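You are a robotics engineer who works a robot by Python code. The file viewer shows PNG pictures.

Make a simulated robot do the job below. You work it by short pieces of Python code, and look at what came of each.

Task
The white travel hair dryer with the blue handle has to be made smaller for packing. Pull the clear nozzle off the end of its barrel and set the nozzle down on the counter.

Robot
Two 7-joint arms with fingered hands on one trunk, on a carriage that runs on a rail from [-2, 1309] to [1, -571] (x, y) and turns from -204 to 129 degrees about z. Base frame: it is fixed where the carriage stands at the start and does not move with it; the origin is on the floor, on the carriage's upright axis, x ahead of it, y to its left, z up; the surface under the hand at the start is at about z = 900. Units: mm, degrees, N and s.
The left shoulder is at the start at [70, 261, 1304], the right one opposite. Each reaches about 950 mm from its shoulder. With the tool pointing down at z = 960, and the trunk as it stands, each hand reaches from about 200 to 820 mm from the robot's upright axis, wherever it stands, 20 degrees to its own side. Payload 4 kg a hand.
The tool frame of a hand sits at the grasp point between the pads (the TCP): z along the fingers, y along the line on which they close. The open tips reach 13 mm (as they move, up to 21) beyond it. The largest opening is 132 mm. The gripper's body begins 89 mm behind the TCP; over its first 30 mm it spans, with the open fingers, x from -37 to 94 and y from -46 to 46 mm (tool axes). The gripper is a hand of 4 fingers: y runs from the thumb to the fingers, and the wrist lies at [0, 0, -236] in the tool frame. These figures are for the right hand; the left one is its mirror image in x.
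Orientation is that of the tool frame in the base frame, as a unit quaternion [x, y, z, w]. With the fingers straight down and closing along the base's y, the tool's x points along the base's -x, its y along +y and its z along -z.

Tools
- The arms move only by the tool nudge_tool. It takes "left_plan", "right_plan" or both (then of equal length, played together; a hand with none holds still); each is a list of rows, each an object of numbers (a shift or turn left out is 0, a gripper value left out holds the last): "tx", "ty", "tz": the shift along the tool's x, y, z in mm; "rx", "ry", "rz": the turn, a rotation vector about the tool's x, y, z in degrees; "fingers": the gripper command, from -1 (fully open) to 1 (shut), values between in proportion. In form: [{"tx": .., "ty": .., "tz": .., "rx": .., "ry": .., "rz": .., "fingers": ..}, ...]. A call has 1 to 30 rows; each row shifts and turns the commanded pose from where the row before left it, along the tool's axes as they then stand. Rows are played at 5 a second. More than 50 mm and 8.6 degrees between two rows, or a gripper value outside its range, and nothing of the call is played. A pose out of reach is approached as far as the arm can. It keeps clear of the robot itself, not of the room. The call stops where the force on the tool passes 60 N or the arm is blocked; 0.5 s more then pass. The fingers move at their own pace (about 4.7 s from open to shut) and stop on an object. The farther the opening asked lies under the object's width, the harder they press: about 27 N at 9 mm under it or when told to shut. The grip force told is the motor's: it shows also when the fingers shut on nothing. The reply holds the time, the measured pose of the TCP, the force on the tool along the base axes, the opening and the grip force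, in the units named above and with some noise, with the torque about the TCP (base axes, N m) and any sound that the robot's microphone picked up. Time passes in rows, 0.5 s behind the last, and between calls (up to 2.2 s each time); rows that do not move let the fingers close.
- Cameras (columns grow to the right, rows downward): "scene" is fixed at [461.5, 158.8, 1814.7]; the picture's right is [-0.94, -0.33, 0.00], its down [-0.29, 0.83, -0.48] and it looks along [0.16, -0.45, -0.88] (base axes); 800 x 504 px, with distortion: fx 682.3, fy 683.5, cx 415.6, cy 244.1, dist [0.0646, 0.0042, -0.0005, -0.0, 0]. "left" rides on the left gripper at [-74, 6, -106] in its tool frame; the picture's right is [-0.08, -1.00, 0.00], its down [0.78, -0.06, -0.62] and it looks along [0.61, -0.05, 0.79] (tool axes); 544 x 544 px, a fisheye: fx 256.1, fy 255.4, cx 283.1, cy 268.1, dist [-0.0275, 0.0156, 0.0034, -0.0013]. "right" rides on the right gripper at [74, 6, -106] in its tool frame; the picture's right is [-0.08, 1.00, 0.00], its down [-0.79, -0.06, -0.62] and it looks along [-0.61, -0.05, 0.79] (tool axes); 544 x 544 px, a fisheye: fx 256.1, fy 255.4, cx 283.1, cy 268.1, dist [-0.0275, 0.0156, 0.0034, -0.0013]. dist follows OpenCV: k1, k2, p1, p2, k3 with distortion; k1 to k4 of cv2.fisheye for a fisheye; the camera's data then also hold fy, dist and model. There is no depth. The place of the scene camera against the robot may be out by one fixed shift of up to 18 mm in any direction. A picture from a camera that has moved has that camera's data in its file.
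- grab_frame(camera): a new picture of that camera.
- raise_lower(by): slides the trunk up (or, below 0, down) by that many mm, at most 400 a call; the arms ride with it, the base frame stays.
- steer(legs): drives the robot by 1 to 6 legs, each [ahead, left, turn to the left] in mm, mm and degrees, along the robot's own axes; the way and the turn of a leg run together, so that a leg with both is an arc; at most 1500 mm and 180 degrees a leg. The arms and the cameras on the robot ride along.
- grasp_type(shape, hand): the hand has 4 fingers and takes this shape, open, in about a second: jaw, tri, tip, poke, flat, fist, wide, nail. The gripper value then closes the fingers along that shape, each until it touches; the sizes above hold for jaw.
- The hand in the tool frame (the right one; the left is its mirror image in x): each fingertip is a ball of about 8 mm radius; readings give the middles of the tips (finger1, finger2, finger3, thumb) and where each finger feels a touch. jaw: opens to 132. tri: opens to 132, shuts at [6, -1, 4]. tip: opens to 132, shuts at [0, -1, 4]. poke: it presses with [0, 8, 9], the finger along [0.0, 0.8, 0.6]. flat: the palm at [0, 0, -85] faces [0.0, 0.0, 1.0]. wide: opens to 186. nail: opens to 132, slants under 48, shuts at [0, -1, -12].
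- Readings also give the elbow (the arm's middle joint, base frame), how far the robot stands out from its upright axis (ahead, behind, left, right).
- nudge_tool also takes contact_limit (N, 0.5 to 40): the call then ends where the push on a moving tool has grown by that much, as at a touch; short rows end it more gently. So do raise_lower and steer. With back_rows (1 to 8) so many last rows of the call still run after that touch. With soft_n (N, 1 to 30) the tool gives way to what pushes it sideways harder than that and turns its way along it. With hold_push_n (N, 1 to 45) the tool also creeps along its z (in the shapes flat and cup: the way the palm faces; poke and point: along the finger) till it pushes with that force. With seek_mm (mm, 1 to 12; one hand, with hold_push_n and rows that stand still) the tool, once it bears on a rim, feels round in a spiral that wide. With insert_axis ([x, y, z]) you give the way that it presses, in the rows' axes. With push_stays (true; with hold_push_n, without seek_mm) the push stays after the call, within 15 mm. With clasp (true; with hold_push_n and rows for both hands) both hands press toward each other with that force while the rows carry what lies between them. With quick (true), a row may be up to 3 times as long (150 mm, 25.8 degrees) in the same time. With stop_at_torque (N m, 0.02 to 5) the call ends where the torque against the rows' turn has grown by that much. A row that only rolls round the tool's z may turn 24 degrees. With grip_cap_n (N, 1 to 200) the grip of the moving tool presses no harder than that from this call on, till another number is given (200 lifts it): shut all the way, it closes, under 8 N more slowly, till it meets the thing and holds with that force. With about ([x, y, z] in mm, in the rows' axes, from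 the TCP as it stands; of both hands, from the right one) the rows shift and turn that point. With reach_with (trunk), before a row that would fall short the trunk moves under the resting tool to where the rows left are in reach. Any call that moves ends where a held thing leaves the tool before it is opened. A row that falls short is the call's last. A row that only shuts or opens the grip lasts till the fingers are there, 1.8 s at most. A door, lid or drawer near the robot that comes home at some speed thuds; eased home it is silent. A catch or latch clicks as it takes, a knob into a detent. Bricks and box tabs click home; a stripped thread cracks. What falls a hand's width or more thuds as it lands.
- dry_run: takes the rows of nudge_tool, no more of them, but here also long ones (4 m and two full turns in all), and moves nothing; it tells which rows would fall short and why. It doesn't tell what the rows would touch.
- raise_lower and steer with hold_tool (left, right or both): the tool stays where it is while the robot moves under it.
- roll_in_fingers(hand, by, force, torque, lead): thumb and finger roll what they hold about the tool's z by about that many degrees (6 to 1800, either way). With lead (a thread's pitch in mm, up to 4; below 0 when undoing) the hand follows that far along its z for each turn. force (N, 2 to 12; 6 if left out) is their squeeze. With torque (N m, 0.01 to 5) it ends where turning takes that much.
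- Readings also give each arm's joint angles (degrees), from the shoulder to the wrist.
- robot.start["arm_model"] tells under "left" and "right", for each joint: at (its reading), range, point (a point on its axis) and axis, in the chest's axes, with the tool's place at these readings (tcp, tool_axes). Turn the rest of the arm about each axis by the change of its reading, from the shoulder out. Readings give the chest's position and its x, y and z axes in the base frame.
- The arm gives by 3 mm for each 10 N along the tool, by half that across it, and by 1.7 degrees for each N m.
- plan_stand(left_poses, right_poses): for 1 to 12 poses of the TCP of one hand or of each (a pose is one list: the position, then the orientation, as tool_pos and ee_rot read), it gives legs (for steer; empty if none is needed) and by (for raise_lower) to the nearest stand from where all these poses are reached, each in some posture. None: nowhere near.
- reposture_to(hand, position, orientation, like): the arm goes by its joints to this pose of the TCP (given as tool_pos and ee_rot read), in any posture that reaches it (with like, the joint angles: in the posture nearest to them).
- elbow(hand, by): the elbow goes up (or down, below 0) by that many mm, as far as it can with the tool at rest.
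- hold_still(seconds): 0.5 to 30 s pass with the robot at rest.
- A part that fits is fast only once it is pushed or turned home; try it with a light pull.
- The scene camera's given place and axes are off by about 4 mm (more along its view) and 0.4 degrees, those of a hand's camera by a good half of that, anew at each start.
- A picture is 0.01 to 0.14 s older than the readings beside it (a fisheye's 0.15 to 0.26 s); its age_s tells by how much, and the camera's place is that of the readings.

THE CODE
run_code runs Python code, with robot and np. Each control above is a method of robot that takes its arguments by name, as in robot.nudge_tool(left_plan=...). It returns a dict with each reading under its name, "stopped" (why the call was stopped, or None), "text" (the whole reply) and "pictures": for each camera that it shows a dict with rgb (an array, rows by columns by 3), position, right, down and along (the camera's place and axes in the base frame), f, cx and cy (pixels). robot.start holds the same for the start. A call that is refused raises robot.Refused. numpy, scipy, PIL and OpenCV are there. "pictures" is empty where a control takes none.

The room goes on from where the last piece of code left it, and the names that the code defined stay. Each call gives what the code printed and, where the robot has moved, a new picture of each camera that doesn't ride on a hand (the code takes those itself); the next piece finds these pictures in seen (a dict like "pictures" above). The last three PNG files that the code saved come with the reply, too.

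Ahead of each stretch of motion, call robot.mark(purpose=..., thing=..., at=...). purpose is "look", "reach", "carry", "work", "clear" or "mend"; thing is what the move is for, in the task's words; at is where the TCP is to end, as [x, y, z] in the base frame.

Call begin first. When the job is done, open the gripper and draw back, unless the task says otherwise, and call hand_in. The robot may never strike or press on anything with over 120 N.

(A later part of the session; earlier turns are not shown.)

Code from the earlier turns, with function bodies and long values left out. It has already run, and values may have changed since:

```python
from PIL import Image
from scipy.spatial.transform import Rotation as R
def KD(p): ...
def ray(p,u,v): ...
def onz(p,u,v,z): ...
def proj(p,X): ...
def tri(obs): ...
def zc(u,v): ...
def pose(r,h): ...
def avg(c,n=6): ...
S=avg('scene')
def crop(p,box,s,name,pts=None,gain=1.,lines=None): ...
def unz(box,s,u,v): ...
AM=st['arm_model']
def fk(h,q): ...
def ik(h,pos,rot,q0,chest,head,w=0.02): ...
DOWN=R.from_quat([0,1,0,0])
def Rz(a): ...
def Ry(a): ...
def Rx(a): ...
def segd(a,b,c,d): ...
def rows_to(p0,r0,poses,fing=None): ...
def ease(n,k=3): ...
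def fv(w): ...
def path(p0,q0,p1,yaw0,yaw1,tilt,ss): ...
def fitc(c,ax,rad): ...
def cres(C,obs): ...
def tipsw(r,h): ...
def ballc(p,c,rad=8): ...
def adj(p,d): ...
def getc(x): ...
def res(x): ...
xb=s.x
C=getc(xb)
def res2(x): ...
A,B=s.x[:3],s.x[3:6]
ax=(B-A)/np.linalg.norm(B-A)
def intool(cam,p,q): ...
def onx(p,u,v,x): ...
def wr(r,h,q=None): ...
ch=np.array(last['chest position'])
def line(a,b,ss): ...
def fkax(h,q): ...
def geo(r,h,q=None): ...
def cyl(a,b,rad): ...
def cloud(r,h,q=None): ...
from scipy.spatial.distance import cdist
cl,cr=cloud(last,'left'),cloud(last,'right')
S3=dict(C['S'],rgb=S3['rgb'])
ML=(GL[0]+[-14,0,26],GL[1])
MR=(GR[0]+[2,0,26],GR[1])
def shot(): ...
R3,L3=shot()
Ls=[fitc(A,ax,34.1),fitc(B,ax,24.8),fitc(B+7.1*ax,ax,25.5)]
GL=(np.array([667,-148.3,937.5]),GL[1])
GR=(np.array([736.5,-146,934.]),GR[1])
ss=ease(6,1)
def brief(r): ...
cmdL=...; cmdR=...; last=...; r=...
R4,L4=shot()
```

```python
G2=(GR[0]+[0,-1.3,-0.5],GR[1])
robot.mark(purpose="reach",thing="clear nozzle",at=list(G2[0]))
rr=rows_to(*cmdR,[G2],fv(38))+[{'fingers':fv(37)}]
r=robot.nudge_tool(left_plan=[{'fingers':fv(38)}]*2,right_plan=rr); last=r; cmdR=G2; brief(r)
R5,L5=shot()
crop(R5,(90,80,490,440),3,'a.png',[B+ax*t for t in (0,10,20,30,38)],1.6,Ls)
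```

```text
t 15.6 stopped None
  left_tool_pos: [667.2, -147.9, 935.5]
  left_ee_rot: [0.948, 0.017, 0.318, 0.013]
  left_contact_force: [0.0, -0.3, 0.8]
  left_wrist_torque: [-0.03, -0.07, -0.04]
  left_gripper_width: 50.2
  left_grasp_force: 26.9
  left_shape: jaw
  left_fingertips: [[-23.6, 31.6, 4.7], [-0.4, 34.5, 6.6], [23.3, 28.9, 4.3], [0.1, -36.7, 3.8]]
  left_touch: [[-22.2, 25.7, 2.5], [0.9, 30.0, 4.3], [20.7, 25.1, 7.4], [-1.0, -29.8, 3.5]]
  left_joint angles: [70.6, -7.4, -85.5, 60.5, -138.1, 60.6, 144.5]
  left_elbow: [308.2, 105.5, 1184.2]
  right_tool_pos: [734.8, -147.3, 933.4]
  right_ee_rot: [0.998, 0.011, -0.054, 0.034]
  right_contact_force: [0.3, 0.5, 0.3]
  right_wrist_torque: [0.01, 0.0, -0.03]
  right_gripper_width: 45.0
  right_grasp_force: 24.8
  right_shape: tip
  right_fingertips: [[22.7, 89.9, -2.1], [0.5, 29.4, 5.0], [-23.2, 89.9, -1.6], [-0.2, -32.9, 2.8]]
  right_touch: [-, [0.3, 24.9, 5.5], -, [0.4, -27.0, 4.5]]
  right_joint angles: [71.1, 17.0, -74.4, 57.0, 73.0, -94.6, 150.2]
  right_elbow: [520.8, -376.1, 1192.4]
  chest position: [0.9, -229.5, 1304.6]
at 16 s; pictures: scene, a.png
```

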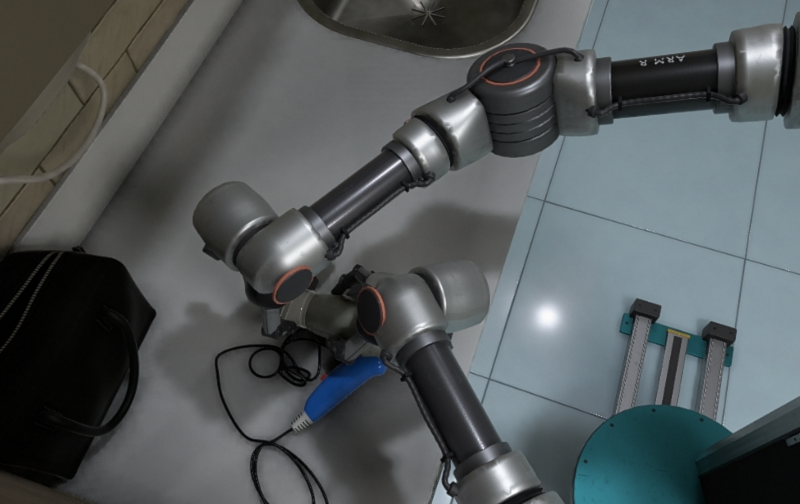

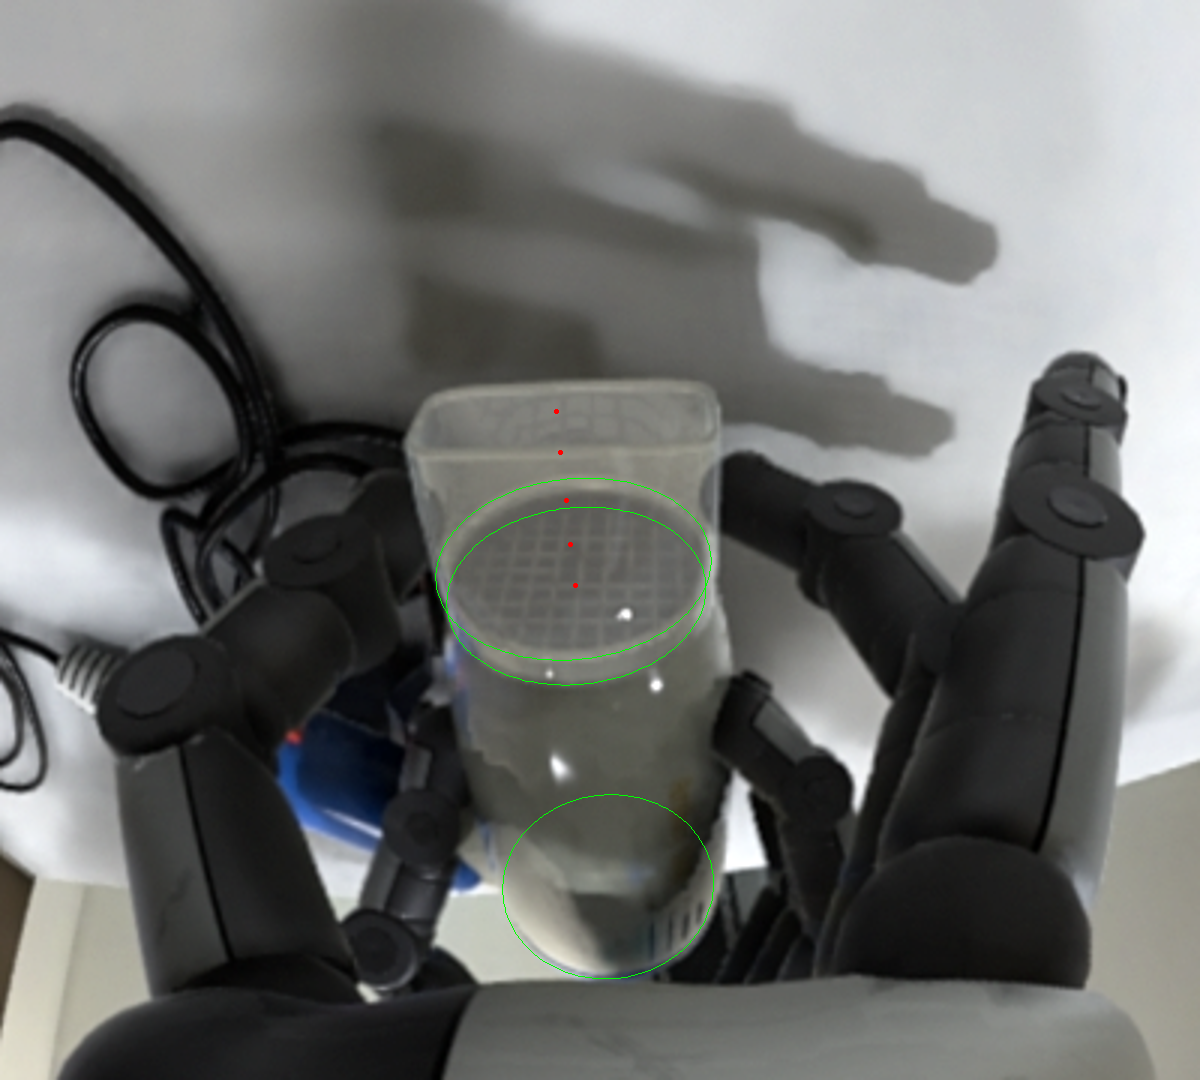

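```python
d=np.array([1,0.02,-0.035]); d/=np.linalg.norm(d)
G3=(cmdR[0]+28*d,cmdR[1])
rr=rows_to(*cmdR,line(cmdR,G3,ease(13,2)),fv(33))
print(robot.dry_run(right_plan=rr)['text'])
robot.mark(purpose="work",thing="clear nozzle: pull it off the barrel",at=list(G3[0]))
r=robot.nudge_tool(right_plan=rr,contact_limit=36); last=r; brief(r)
if not r['stopped']: cmdR=G3
R6,L6=shot()
crop(R6,(90,80,490,440),3,'a.png',None,1.6,Ls)
crop(L6,(60,40,520,440),2,'b.png',None,1.6,Ls)
```

```text
every row is in reach
right fingertips at the last pose, as now bent (base frame): [[788.0, -235.0, 939.0], [763.0, -176.0, 930.0], [742.0, -236.0, 944.0], [762.0, -113.0, 928.0]]
t 18.6 stopped None
  left_tool_pos: [667.3, -147.7, 935.4]
  left_ee_rot: [0.948, 0.018, 0.318, 0.012]
  left_contact_force: [0.0, 0.6, 0.6]
  left_wrist_torque: [-0.06, -0.07, -0.07]
  left_gripper_width: 50.2
  left_grasp_force: 26.9
  left_shape: jaw
  left_fingertips: [[-23.6, 31.6, 4.7], [-0.4, 34.5, 6.6], [23.3, 28.9, 4.3], [0.1, -36.7, 3.8]]
  left_touch: [[-21.9, 26.1, 3.1], [0.8, 30.2, 4.1], [20.8, 24.1, 7.0], [-1.2, -29.8, 3.0]]
  left_joint angles: [70.6, -7.4, -85.5, 60.4, -138.1, 60.6, 144.5]
  left_elbow: [308.2, 105.5, 1184.2]
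  right_tool_pos: [763.3, -145.4, 933.5]
  right_ee_rot: [0.998, 0.011, -0.054, 0.034]
  right_contact_force: [0.7, -0.1, 0.0]
  right_wrist_torque: [0.01, 0.0, 0.01]
  right_gripper_width: 45.0
  right_grasp_force: 26.6
  right_shape: tip
  right_fingertips: [[22.6, 85.8, 0.8], [0.5, 29.4, 5.0], [-23.7, 86.2, 1.2], [-0.2, -32.9, 2.8]]
  right_touch: [-, [0.0, 25.3, 5.1], -, [0.1, -27.2, 4.8]]
  right_joint angles: [73.7, 10.7, -75.1, 40.9, 73.2, -92.3, 141.1]
  right_elbow: [510.9, -332.4, 1211.7]
  chest position: [0.9, -229.4, 1304.6]
  heard: pop
at 19 s; pictures: scene, a.png, b.png
```

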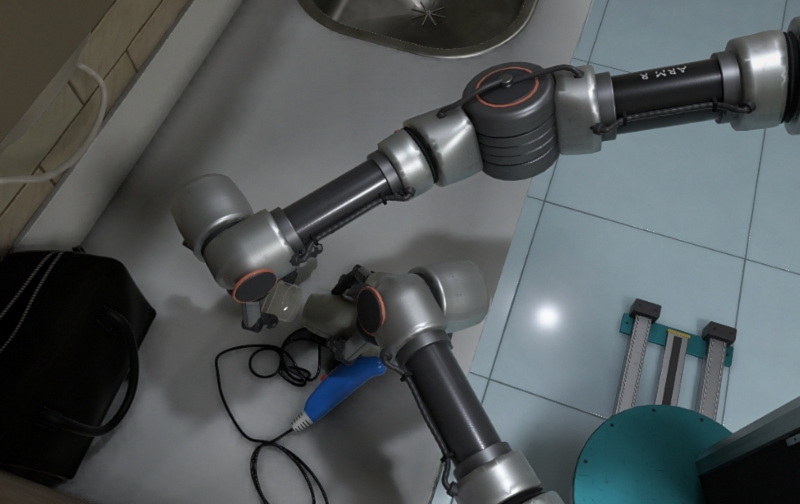

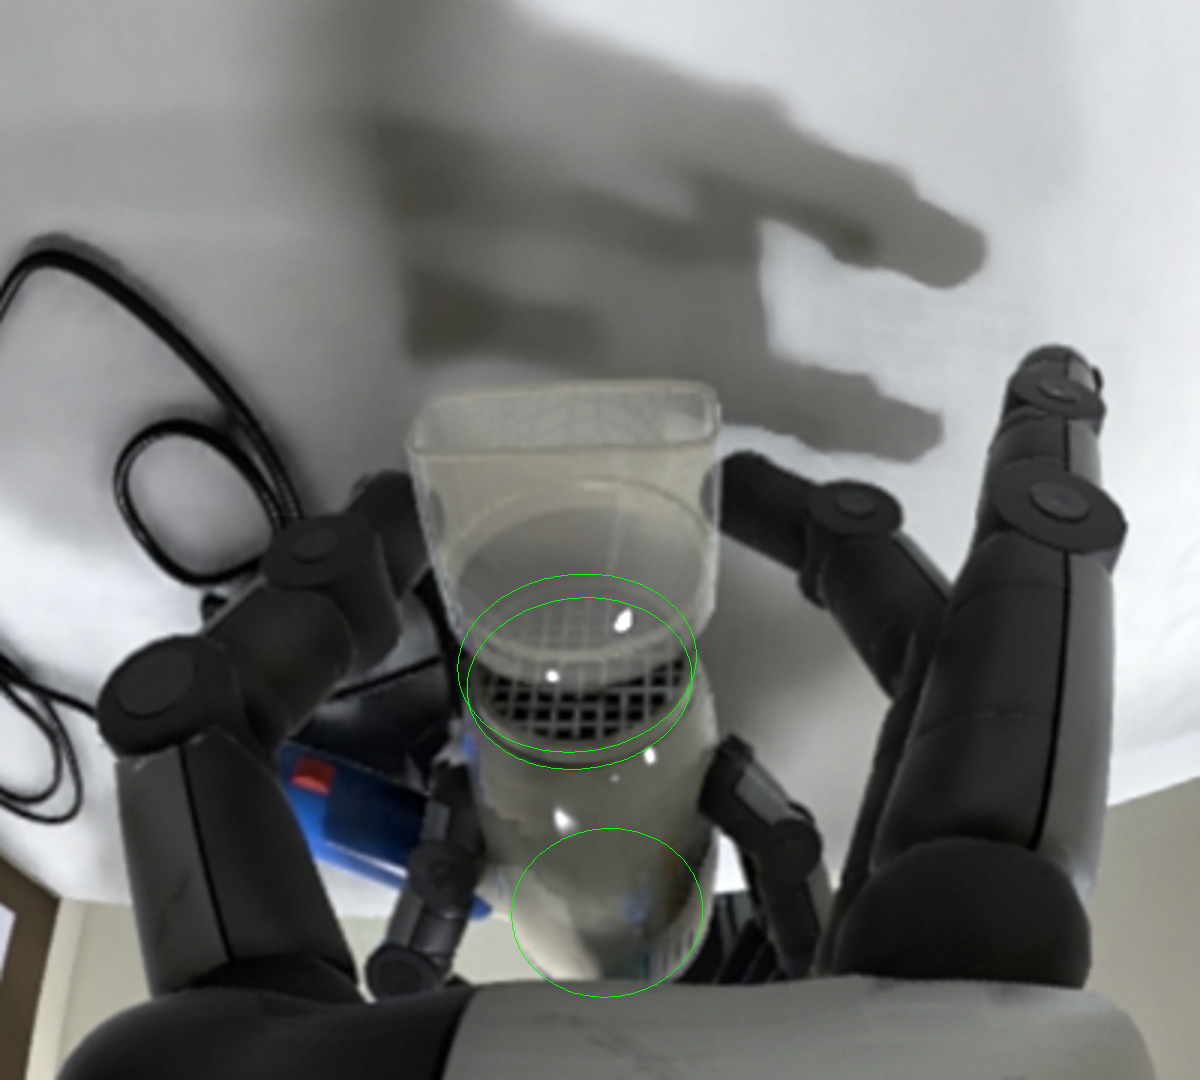

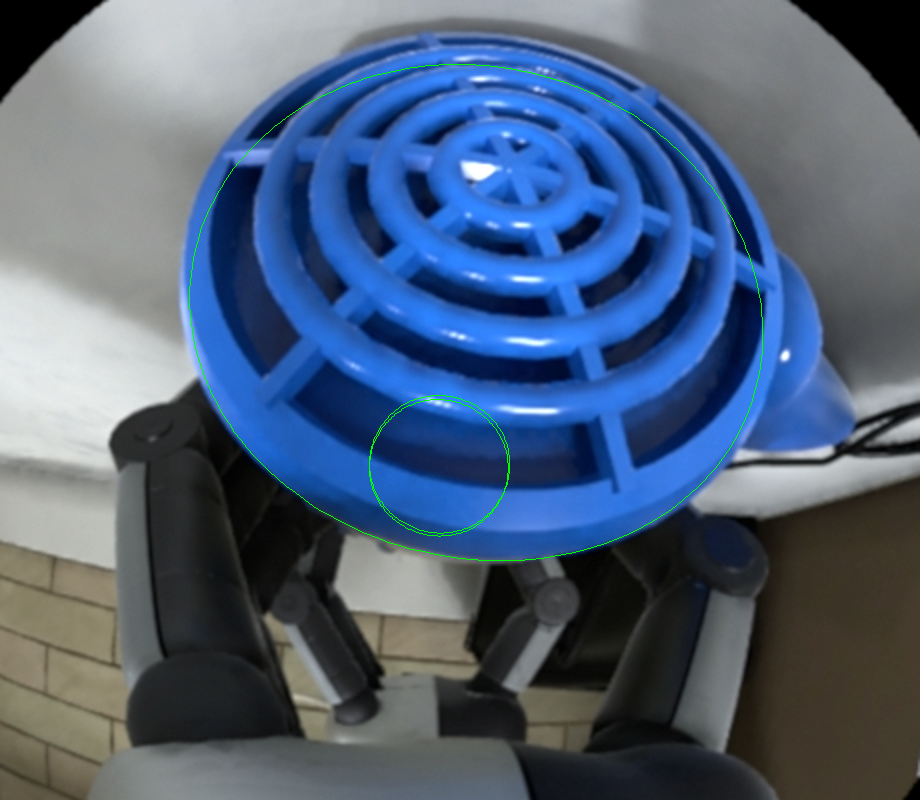

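```python
Q=Rz(4)*Ry(24)*Rz(180)*DOWN
H=(np.array([710,-310,934.]),Q)
ss=ease(10,3)
PP=[(p+np.array([8,0,26])*np.sin(np.pi*s),q) for (p,q),s in zip(line(cmdR,H,ss),ss)]
D=(H[0]+[0,0,-16],Q)
dn=line(H,D,np.arange(1,11)/10)
dr=robot.dry_run(right_plan=rows_to(*cmdR,PP+dn))['text']; print(dr)
if dr.startswith('every row'):
    robot.mark(purpose="carry",thing="clear nozzle",at=[710,-310,923])
    r=robot.nudge_tool(right_plan=rows_to(*cmdR,PP)); last=r; print(r['stopped'],r['right_tool_pos'],r['right_contact_force'],r['right_gripper_width'])
    if not r['stopped']:
        cmdR=H
        r=robot.nudge_tool(right_plan=rows_to(*H,dn),contact_limit=2.0); last=r
    brief(r)
    R7,L7=shot()
    crop(R7,(90,80,490,440),3,'a.png',None,1.4)
```

```text
every row is in reach
right fingertips at the last pose, as now bent (base frame): [[736.0, -394.0, 908.0], [709.0, -339.0, 914.0], [694.0, -397.0, 927.0], [706.0, -277.0, 916.0]]
None [708.7, -309.3, 934.5] [-0.9, 1.5, -0.3] 45.0
t 23.1 stopped stopped in row 8 (right hand): the force on the tool changed by as much as was asked; the commanded pose now lies on the row's line, as far along as the tool got
  left_tool_pos: [667.5, -148.0, 935.5]
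  left_ee_rot: [0.948, 0.018, 0.318, 0.012]
  left_contact_force: [-0.4, -0.2, 0.6]
  left_wrist_torque: [-0.04, -0.03, -0.04]
  left_gripper_width: 50.2
  left_grasp_force: 26.6
  left_shape: jaw
  left_fingertips: [[-23.6, 31.6, 4.7], [-0.4, 34.5, 6.6], [23.3, 28.9, 4.3], [0.1, -36.7, 3.8]]
  left_touch: [[-21.9, 26.4, 2.9], [0.9, 30.2, 4.5], [21.2, 25.7, 6.3], [-1.1, -30.1, 3.1]]
  left_joint angles: [70.7, -7.4, -85.5, 60.4, -138.1, 60.7, 144.5]
  left_elbow: [307.5, 103.7, 1182.9]
  right_tool_pos: [709.4, -309.4, 924.9]
  right_ee_rot: [0.977, 0.034, -0.208, 0.008]
  right_contact_force: [-0.5, 0.0, 0.2]
  right_wrist_torque: [0.0, 0.0, 0.0]
  right_gripper_width: 45.4
  right_grasp_force: 27.4
  right_shape: tip
  right_fingertips: [[23.2, 86.5, -0.3], [0.5, 29.4, 5.0], [-23.5, 85.6, -0.2], [-0.2, -32.9, 2.8]]
  right_touch: [-, [0.3, 25.3, 5.2], -, [-0.5, -25.5, 4.5]]
  right_joint angles: [66.3, 34.3, -68.2, 62.8, 86.4, -104.8, 136.9]
  right_elbow: [521.5, -490.3, 1184.2]
  chest position: [1.1, -230.2, 1304.0]
  stopped in row 8 (right hand): the force on the tool changed by as much as was asked; the commanded pose now lies on the row's line, as far along as the tool got
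at 23 s; pictures: scene, a.png
```

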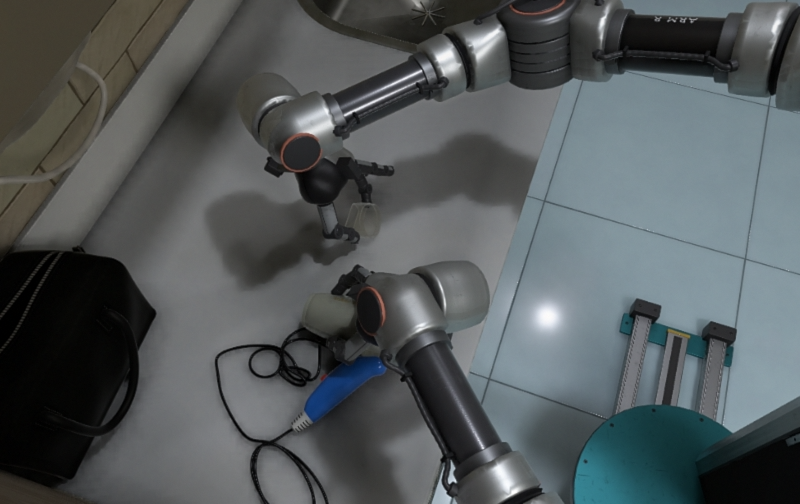

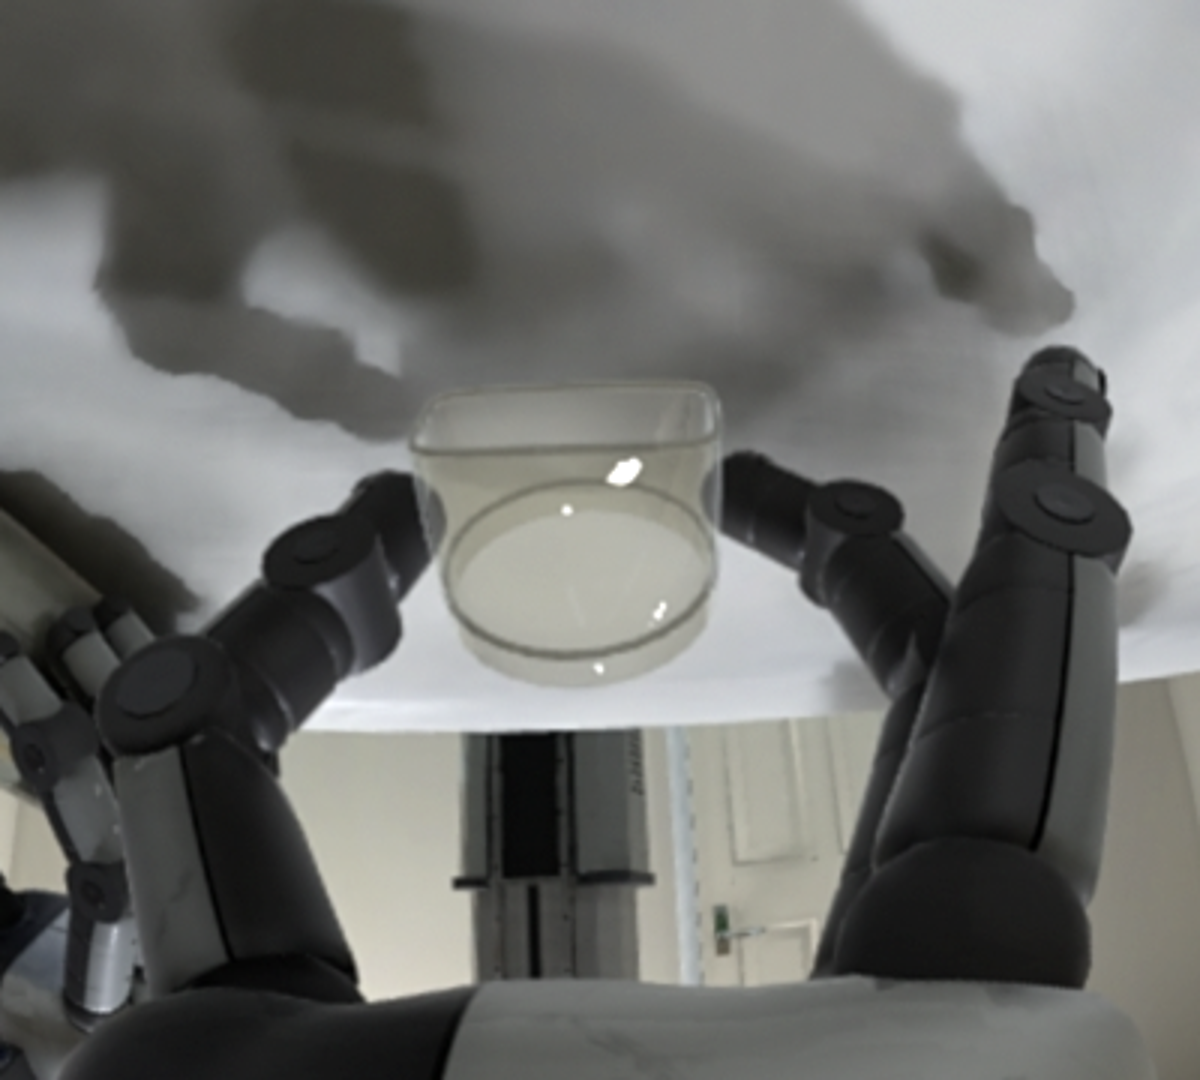

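```python
robot.mark(purpose="clear",thing="clear nozzle and hair dryer",at=[709,-309,925])
r=robot.nudge_tool(left_plan=[{'fingers':fv(82)}],right_plan=[{'fingers':fv(78)}]); last=r; brief(r)
R8,L8=shot()
crop(R8,(90,80,490,440),3,'a.png',None,1.4)
crop(L8,(60,40,520,440),2,'b.png',None,1.6,Ls)
```

```text
t 24.9 stopped None
  left_tool_pos: [667.4, -148.1, 935.7]
  left_ee_rot: [0.948, 0.018, 0.317, 0.013]
  left_contact_force: [0.3, -0.2, -0.2]
  left_mean force: [0.1, -0.1, 0.05]
  left_wrist_torque: [-0.05, 0.02, -0.01]
  left_gripper_width: 79.9
  left_grasp_force: 0.0
  left_shape: jaw
  left_fingertips: [[-22.2, 49.7, 5.0], [0.3, 49.1, 4.6], [22.7, 48.0, 4.8], [-0.3, -50.8, 3.7]]
  left_joint angles: [70.7, -7.5, -85.5, 60.4, -138.0, 60.8, 144.4]
  left_elbow: [309.7, 105.4, 1181.7]
  right_tool_pos: [709.7, -309.4, 925.9]
  right_ee_rot: [0.978, 0.034, -0.207, 0.008]
  right_contact_force: [-0.7, -0.4, -0.6]
  right_mean force: [-0.06, 0.13, 0.23]
  right_wrist_torque: [0.02, 0.0, -0.01]
  right_gripper_width: 77.2
  right_grasp_force: 0.1
  right_shape: tip
  right_fingertips: [[23.6, 99.0, -9.2], [0.4, 46.2, 4.8], [-23.4, 99.4, -7.9], [0.0, -47.6, 4.3]]
  right_joint angles: [66.2, 34.5, -68.2, 63.3, 86.5, -104.8, 137.1]
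  right_elbow: [520.8, -490.6, 1184.7]
  chest position: [0.9, -230.4, 1304.1]
at 26 s; pictures: scene, a.png, b.png
```

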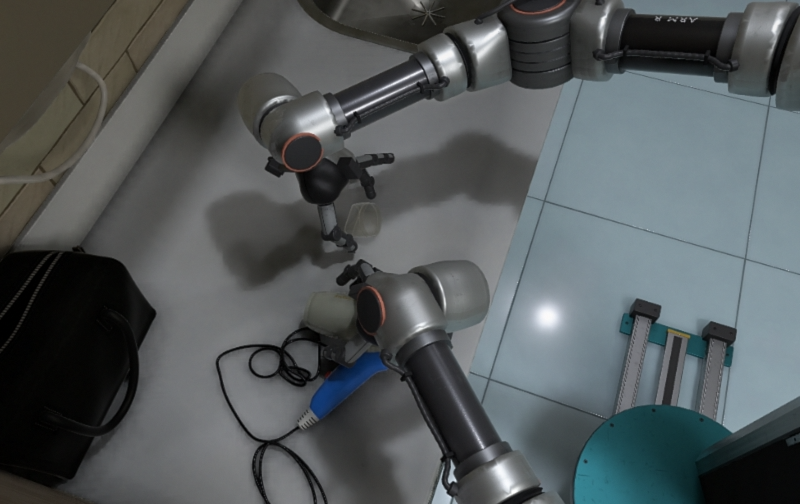

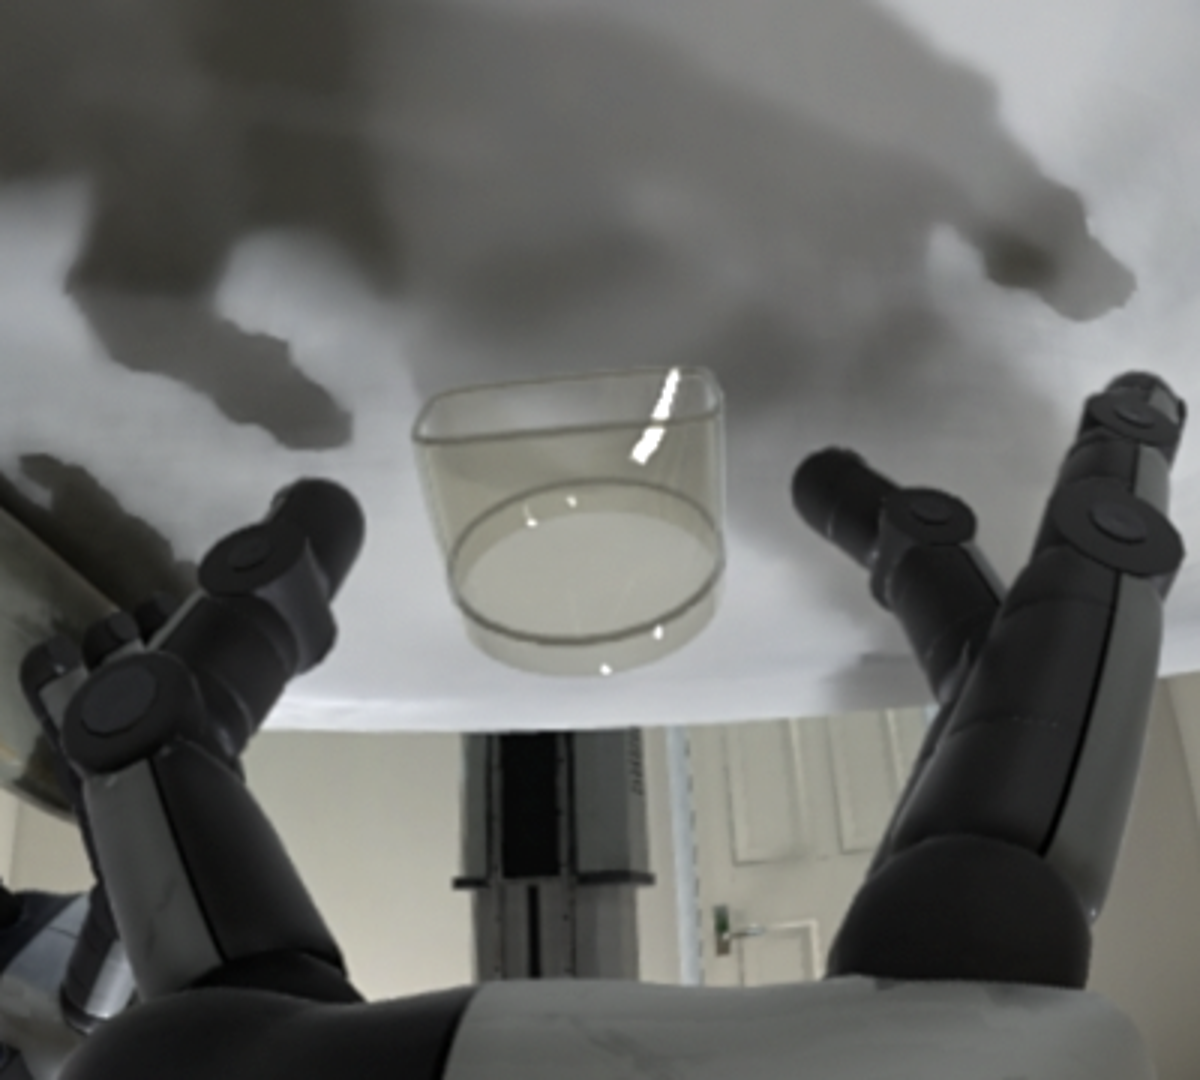

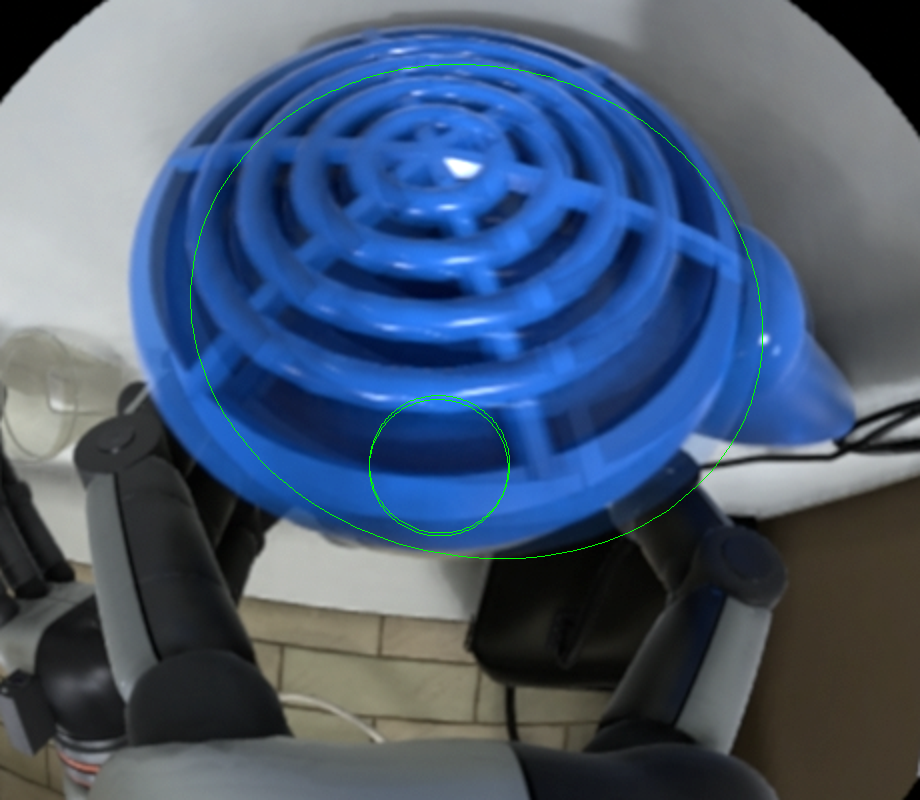

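```python
R9,L9=shot()
crop(L9,(0,0,544,544),2,'b.png',None,1.6,Ls)
S9=adj(avg('scene'),xb[:6])
crop(S9,(265,240,445,450),6,'a.png',None,2.0,Ls)
crop(R9,(0,180,200,400),5,'c.png',None,2.0,Ls)
print(robot.grab_frame(camera='left')['text'])
```

```text
taken
at 28 s; pictures: b.png, a.png, c.png
```

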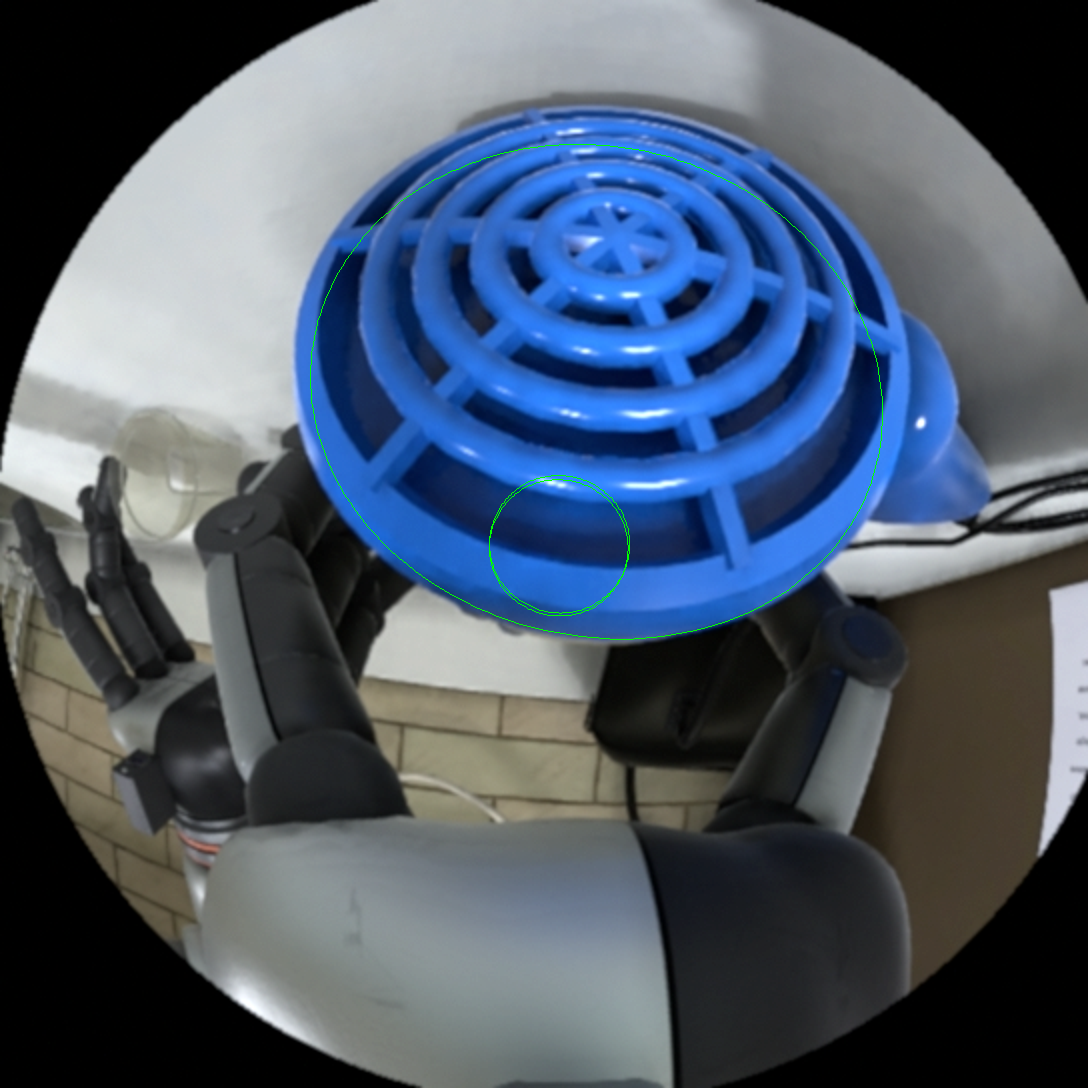

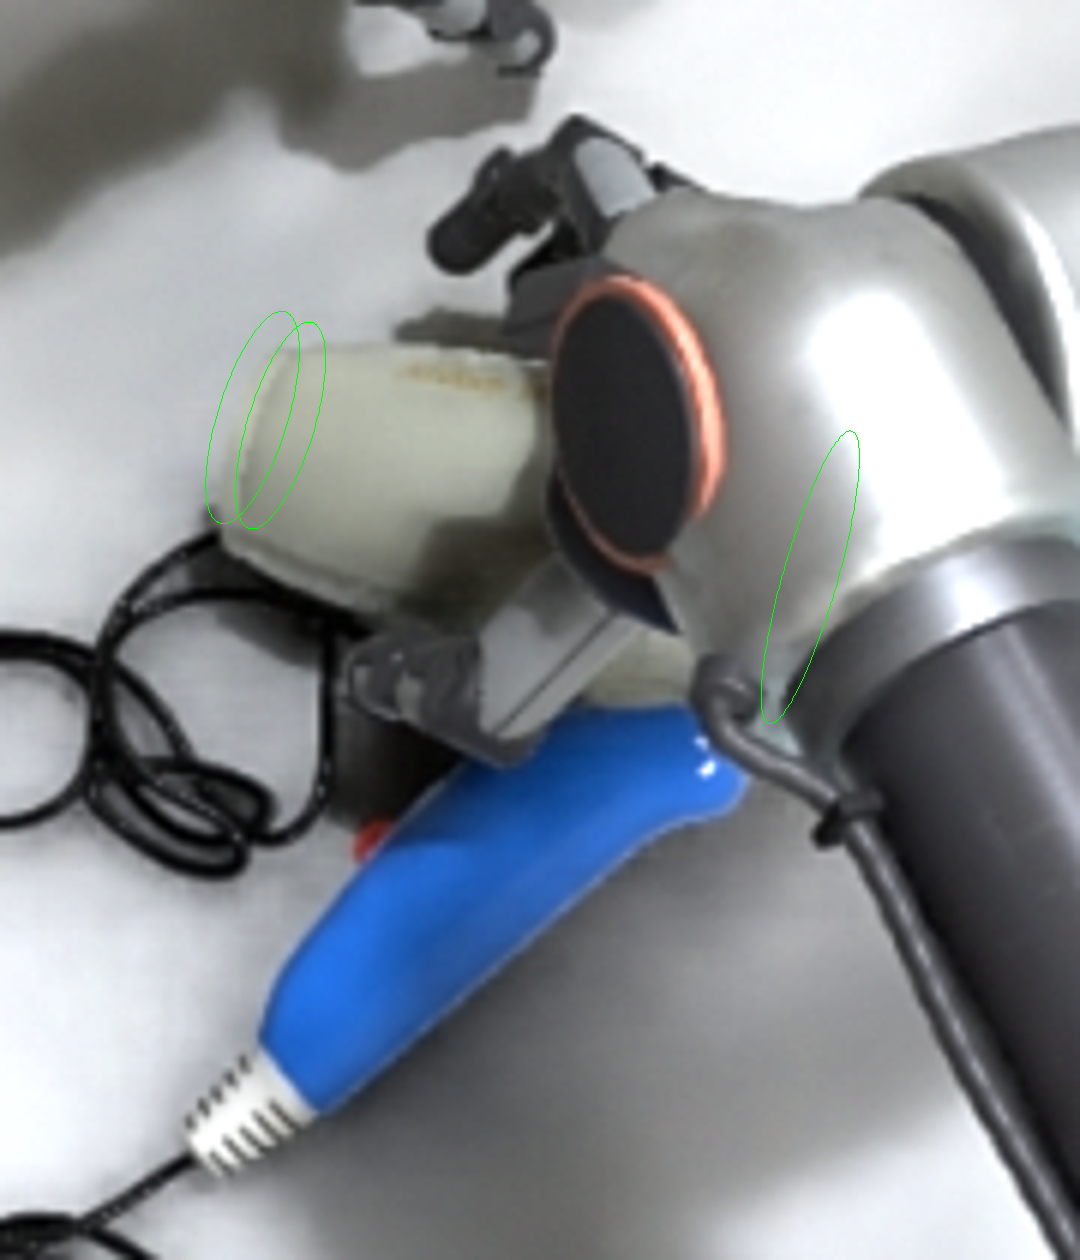

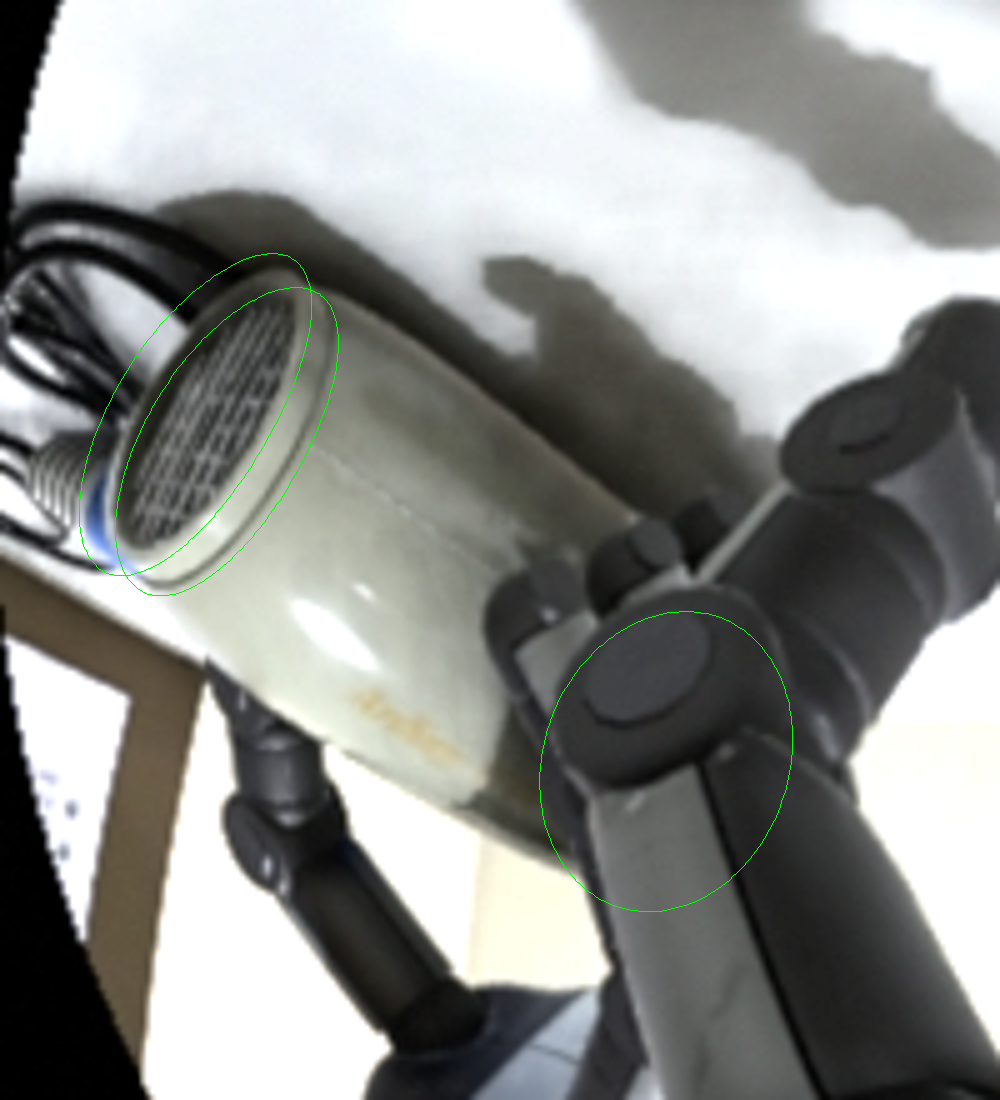

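```python
cmdR=(np.array([710,-310,925.]),Q)
EL=(np.array([595,-148,1085.]),cmdL[1]); ER=(np.array([700,-325,1065.]),Rz(4)*Ry(8)*Rz(180)*DOWN)
ss=ease(10,3)
fl=[None if s<0.45 else -1 for s in ss]
lp=rows_to(*cmdL,line(cmdL,EL,ss),fl); rp=rows_to(*cmdR,line(cmdR,ER,ss),fl)
dr=robot.dry_run(left_plan=lp,right_plan=rp)['text']; print(dr)
if dr.startswith('every row'):
    robot.mark(purpose="clear",thing="clear nozzle and hair dryer",at=list(ER[0]))
    r=robot.nudge_tool(left_plan=lp,right_plan=rp); last=r; brief(r)
    Ra,La=shot()
    crop(Ra,(0,0,544,544),2,'a.png',None,1.4)
    crop(La,(0,0,544,544),2,'b.png',None,1.4,Ls)
```

```text
every row is in reach
left fingertips at the last pose, as now bent (base frame): [[581.0, -197.0, 1067.0], [599.0, -196.0, 1081.0], [617.0, -194.0, 1095.0], [595.0, -96.0, 1079.0]]
right fingertips at the last pose, as now bent (base frame): [[730.0, -422.0, 1072.0], [702.0, -370.0, 1060.0], [685.0, -427.0, 1080.0], [695.0, -276.0, 1061.0]]
t 29.9 stopped None
  left_tool_pos: [595.0, -147.7, 1083.2]
  left_ee_rot: [0.948, 0.017, 0.317, 0.013]
  left_contact_force: [-0.5, 0.3, -0.1]
  left_wrist_torque: [-0.02, -0.01, 0.01]
  left_gripper_width: 132.0
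  left_grasp_force: 0.0
  left_shape: jaw
  left_fingertips: [[-23.2, 74.2, 5.3], [-0.4, 74.2, 4.7], [23.1, 74.3, 5.7], [-0.3, -76.2, 4.2]]
  left_joint angles: [81.5, 0.0, -79.3, 85.9, -131.1, 80.5, 152.6]
  left_elbow: [312.0, 156.8, 1252.3]
  right_tool_pos: [699.7, -324.1, 1064.4]
  right_ee_rot: [0.997, 0.035, -0.07, 0.001]
  right_contact_force: [0.4, -0.8, -0.2]
  right_wrist_torque: [0.0, -0.01, -0.01]
  right_gripper_width: 131.7
  right_grasp_force: 0.0
  right_shape: tip
  right_fingertips: [[22.4, 100.6, -10.4], [-0.1, 74.4, 5.0], [-22.9, 102.5, -11.2], [-0.9, -75.5, 3.5]]
  right_joint angles: [74.4, 49.6, -66.8, 94.7, 88.2, -105.3, 153.4]
  right_elbow: [511.8, -579.3, 1246.9]
  chest position: [0.3, -230.8, 1303.0]
at 30 s; pictures: scene, a.png, b.png
```

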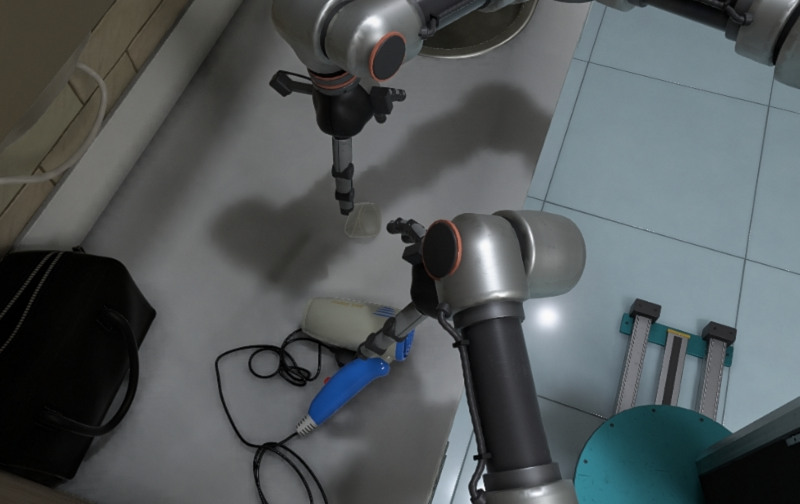

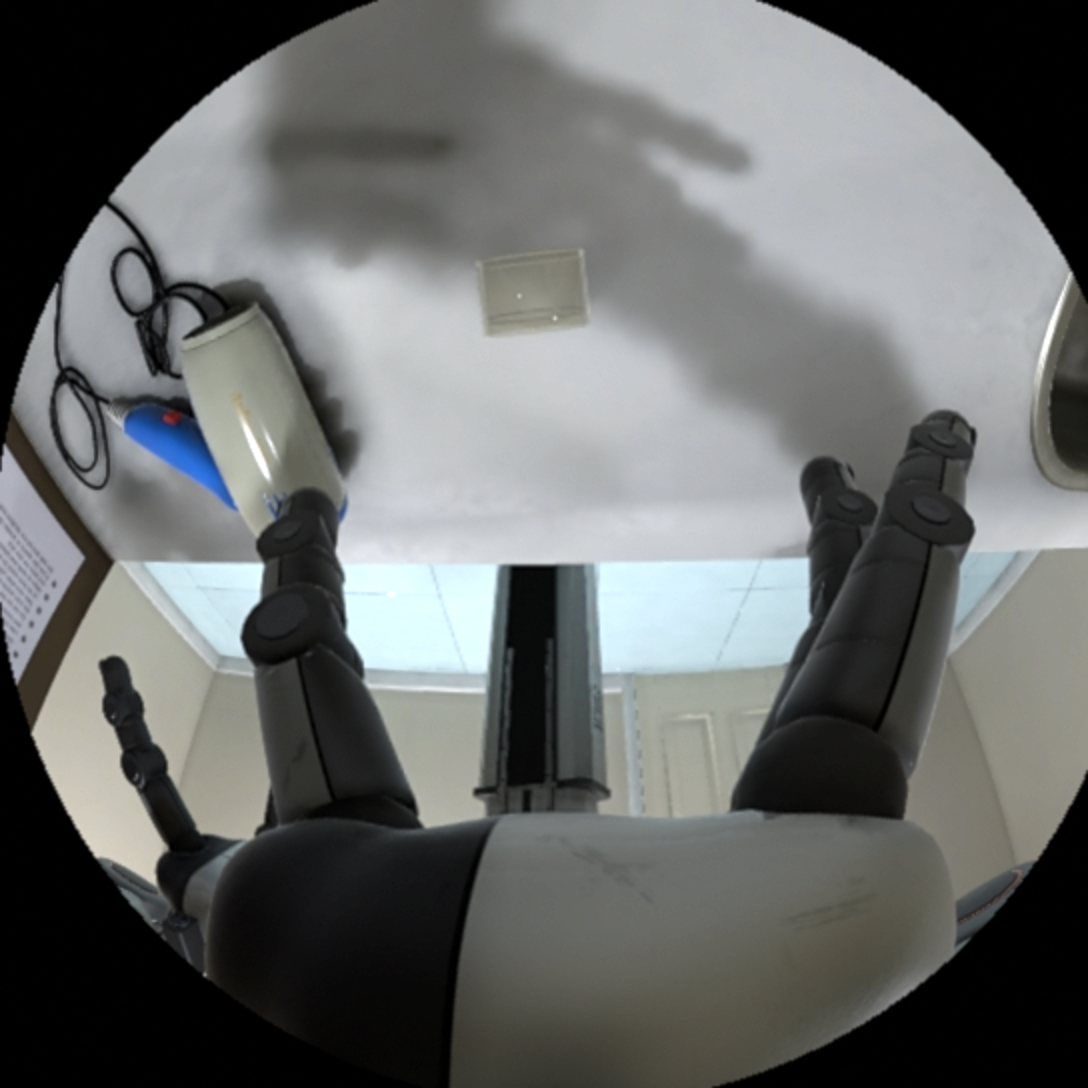

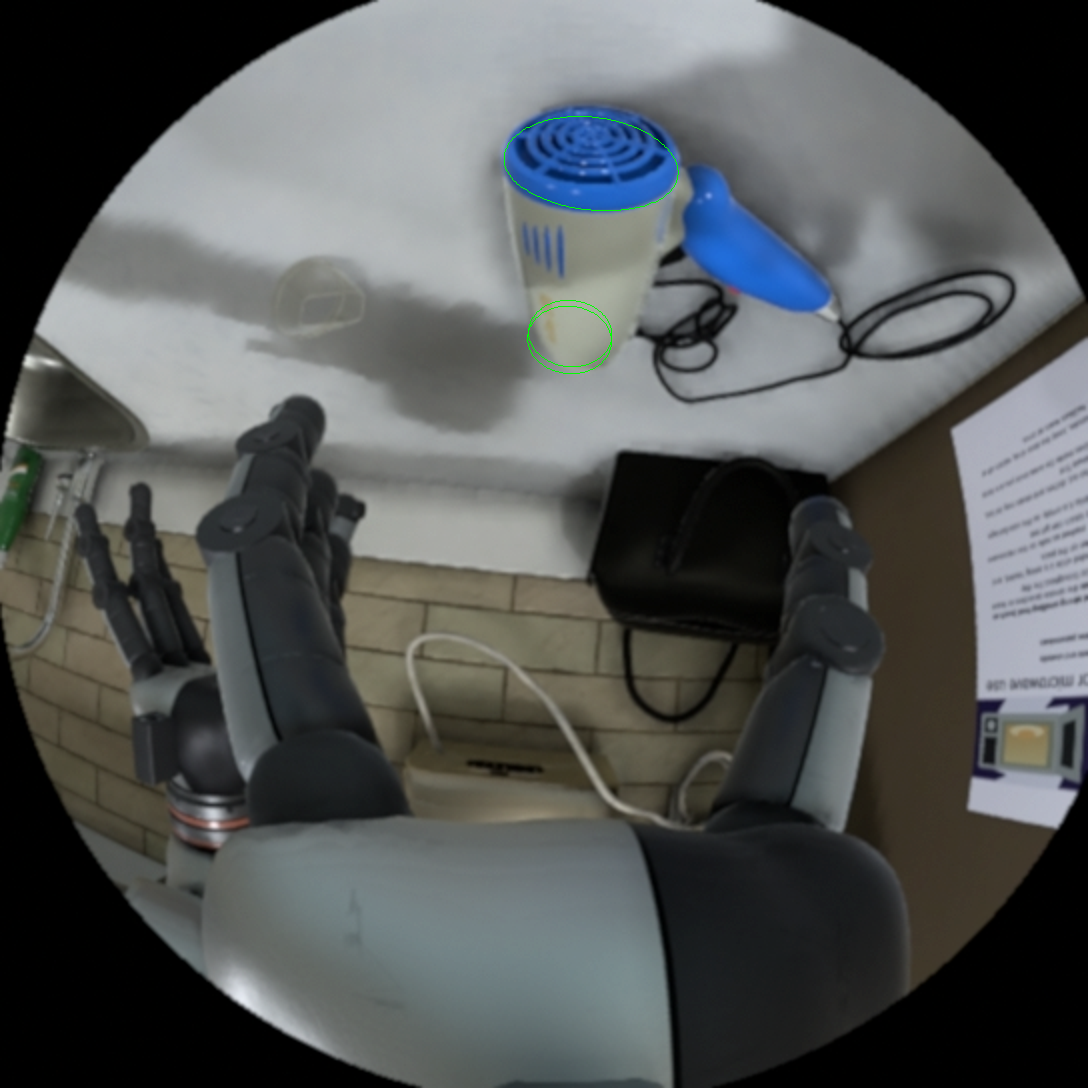

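```python
def bluec(p):
    a=p['rgb'].astype(int); m=(a[...,2]-a[...,0]>50); m[200:]=0; v,u=np.nonzero(m); return round(u.mean(),1),round(v.mean(),1)
print(bluec(La))
for i in range(8):
    g=robot.grab_frame(camera='left'); print(g.get('t'),bluec(g['pictures']['left']))
Sb=avg('scene')
a=np.hstack([S['rgb'][180:470,240:440],Sb['rgb'][180:470,240:440]])
Image.fromarray(np.clip(a*1.6,0,255).astype(np.uint8)).resize((1200,870),Image.BICUBIC).save('a.png')
```

```text
(np.float64(327.5), np.float64(98.6))
None (np.float64(327.5), np.float64(98.6))
None (np.float64(327.4), np.float64(98.5))
None (np.float64(327.5), np.float64(98.6))
None (np.float64(327.6), np.float64(98.7))
None (np.float64(327.5), np.float64(98.6))
None (np.float64(327.5), np.float64(98.7))
None (np.float64(327.4), np.float64(98.5))
None (np.float64(327.5), np.float64(98.6))
at 30 s; pictures: a.png
```

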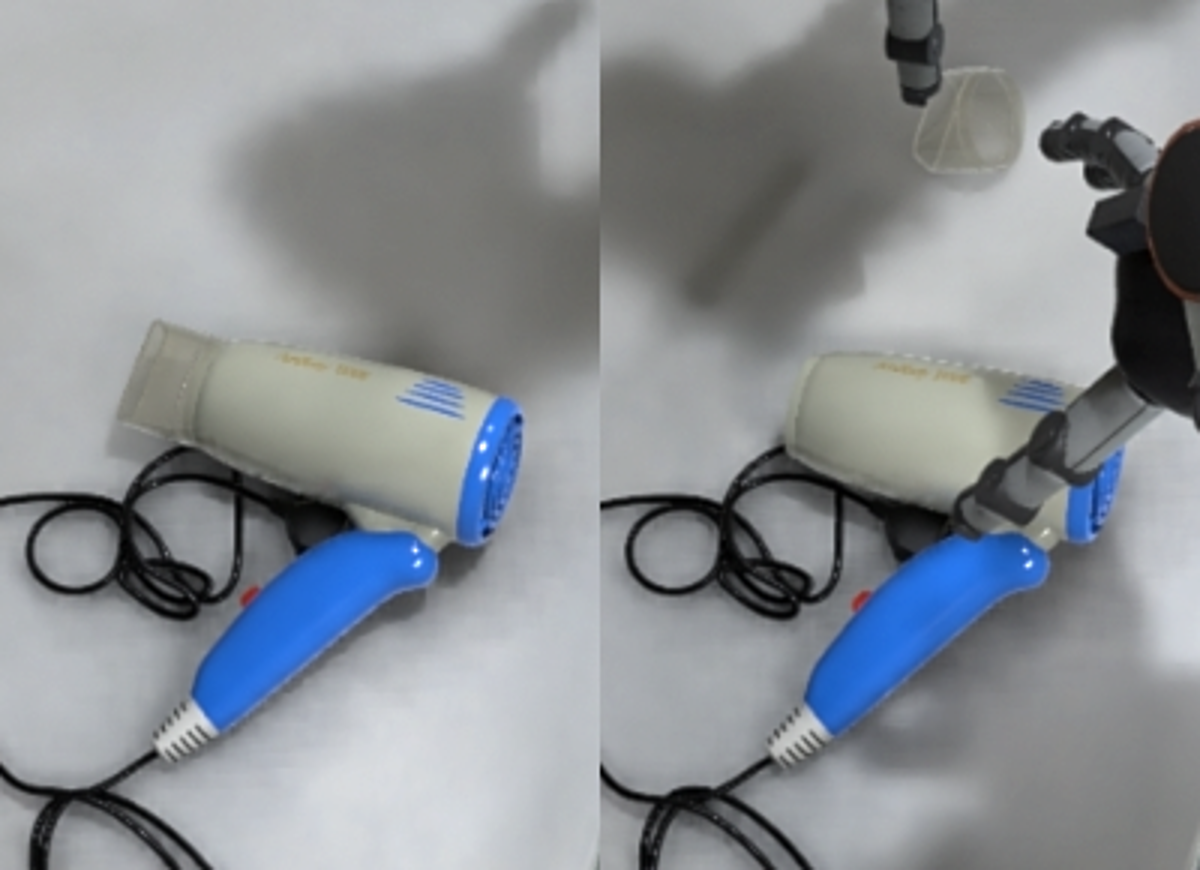

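Request:
hand_in()

```text
Handed in.
```

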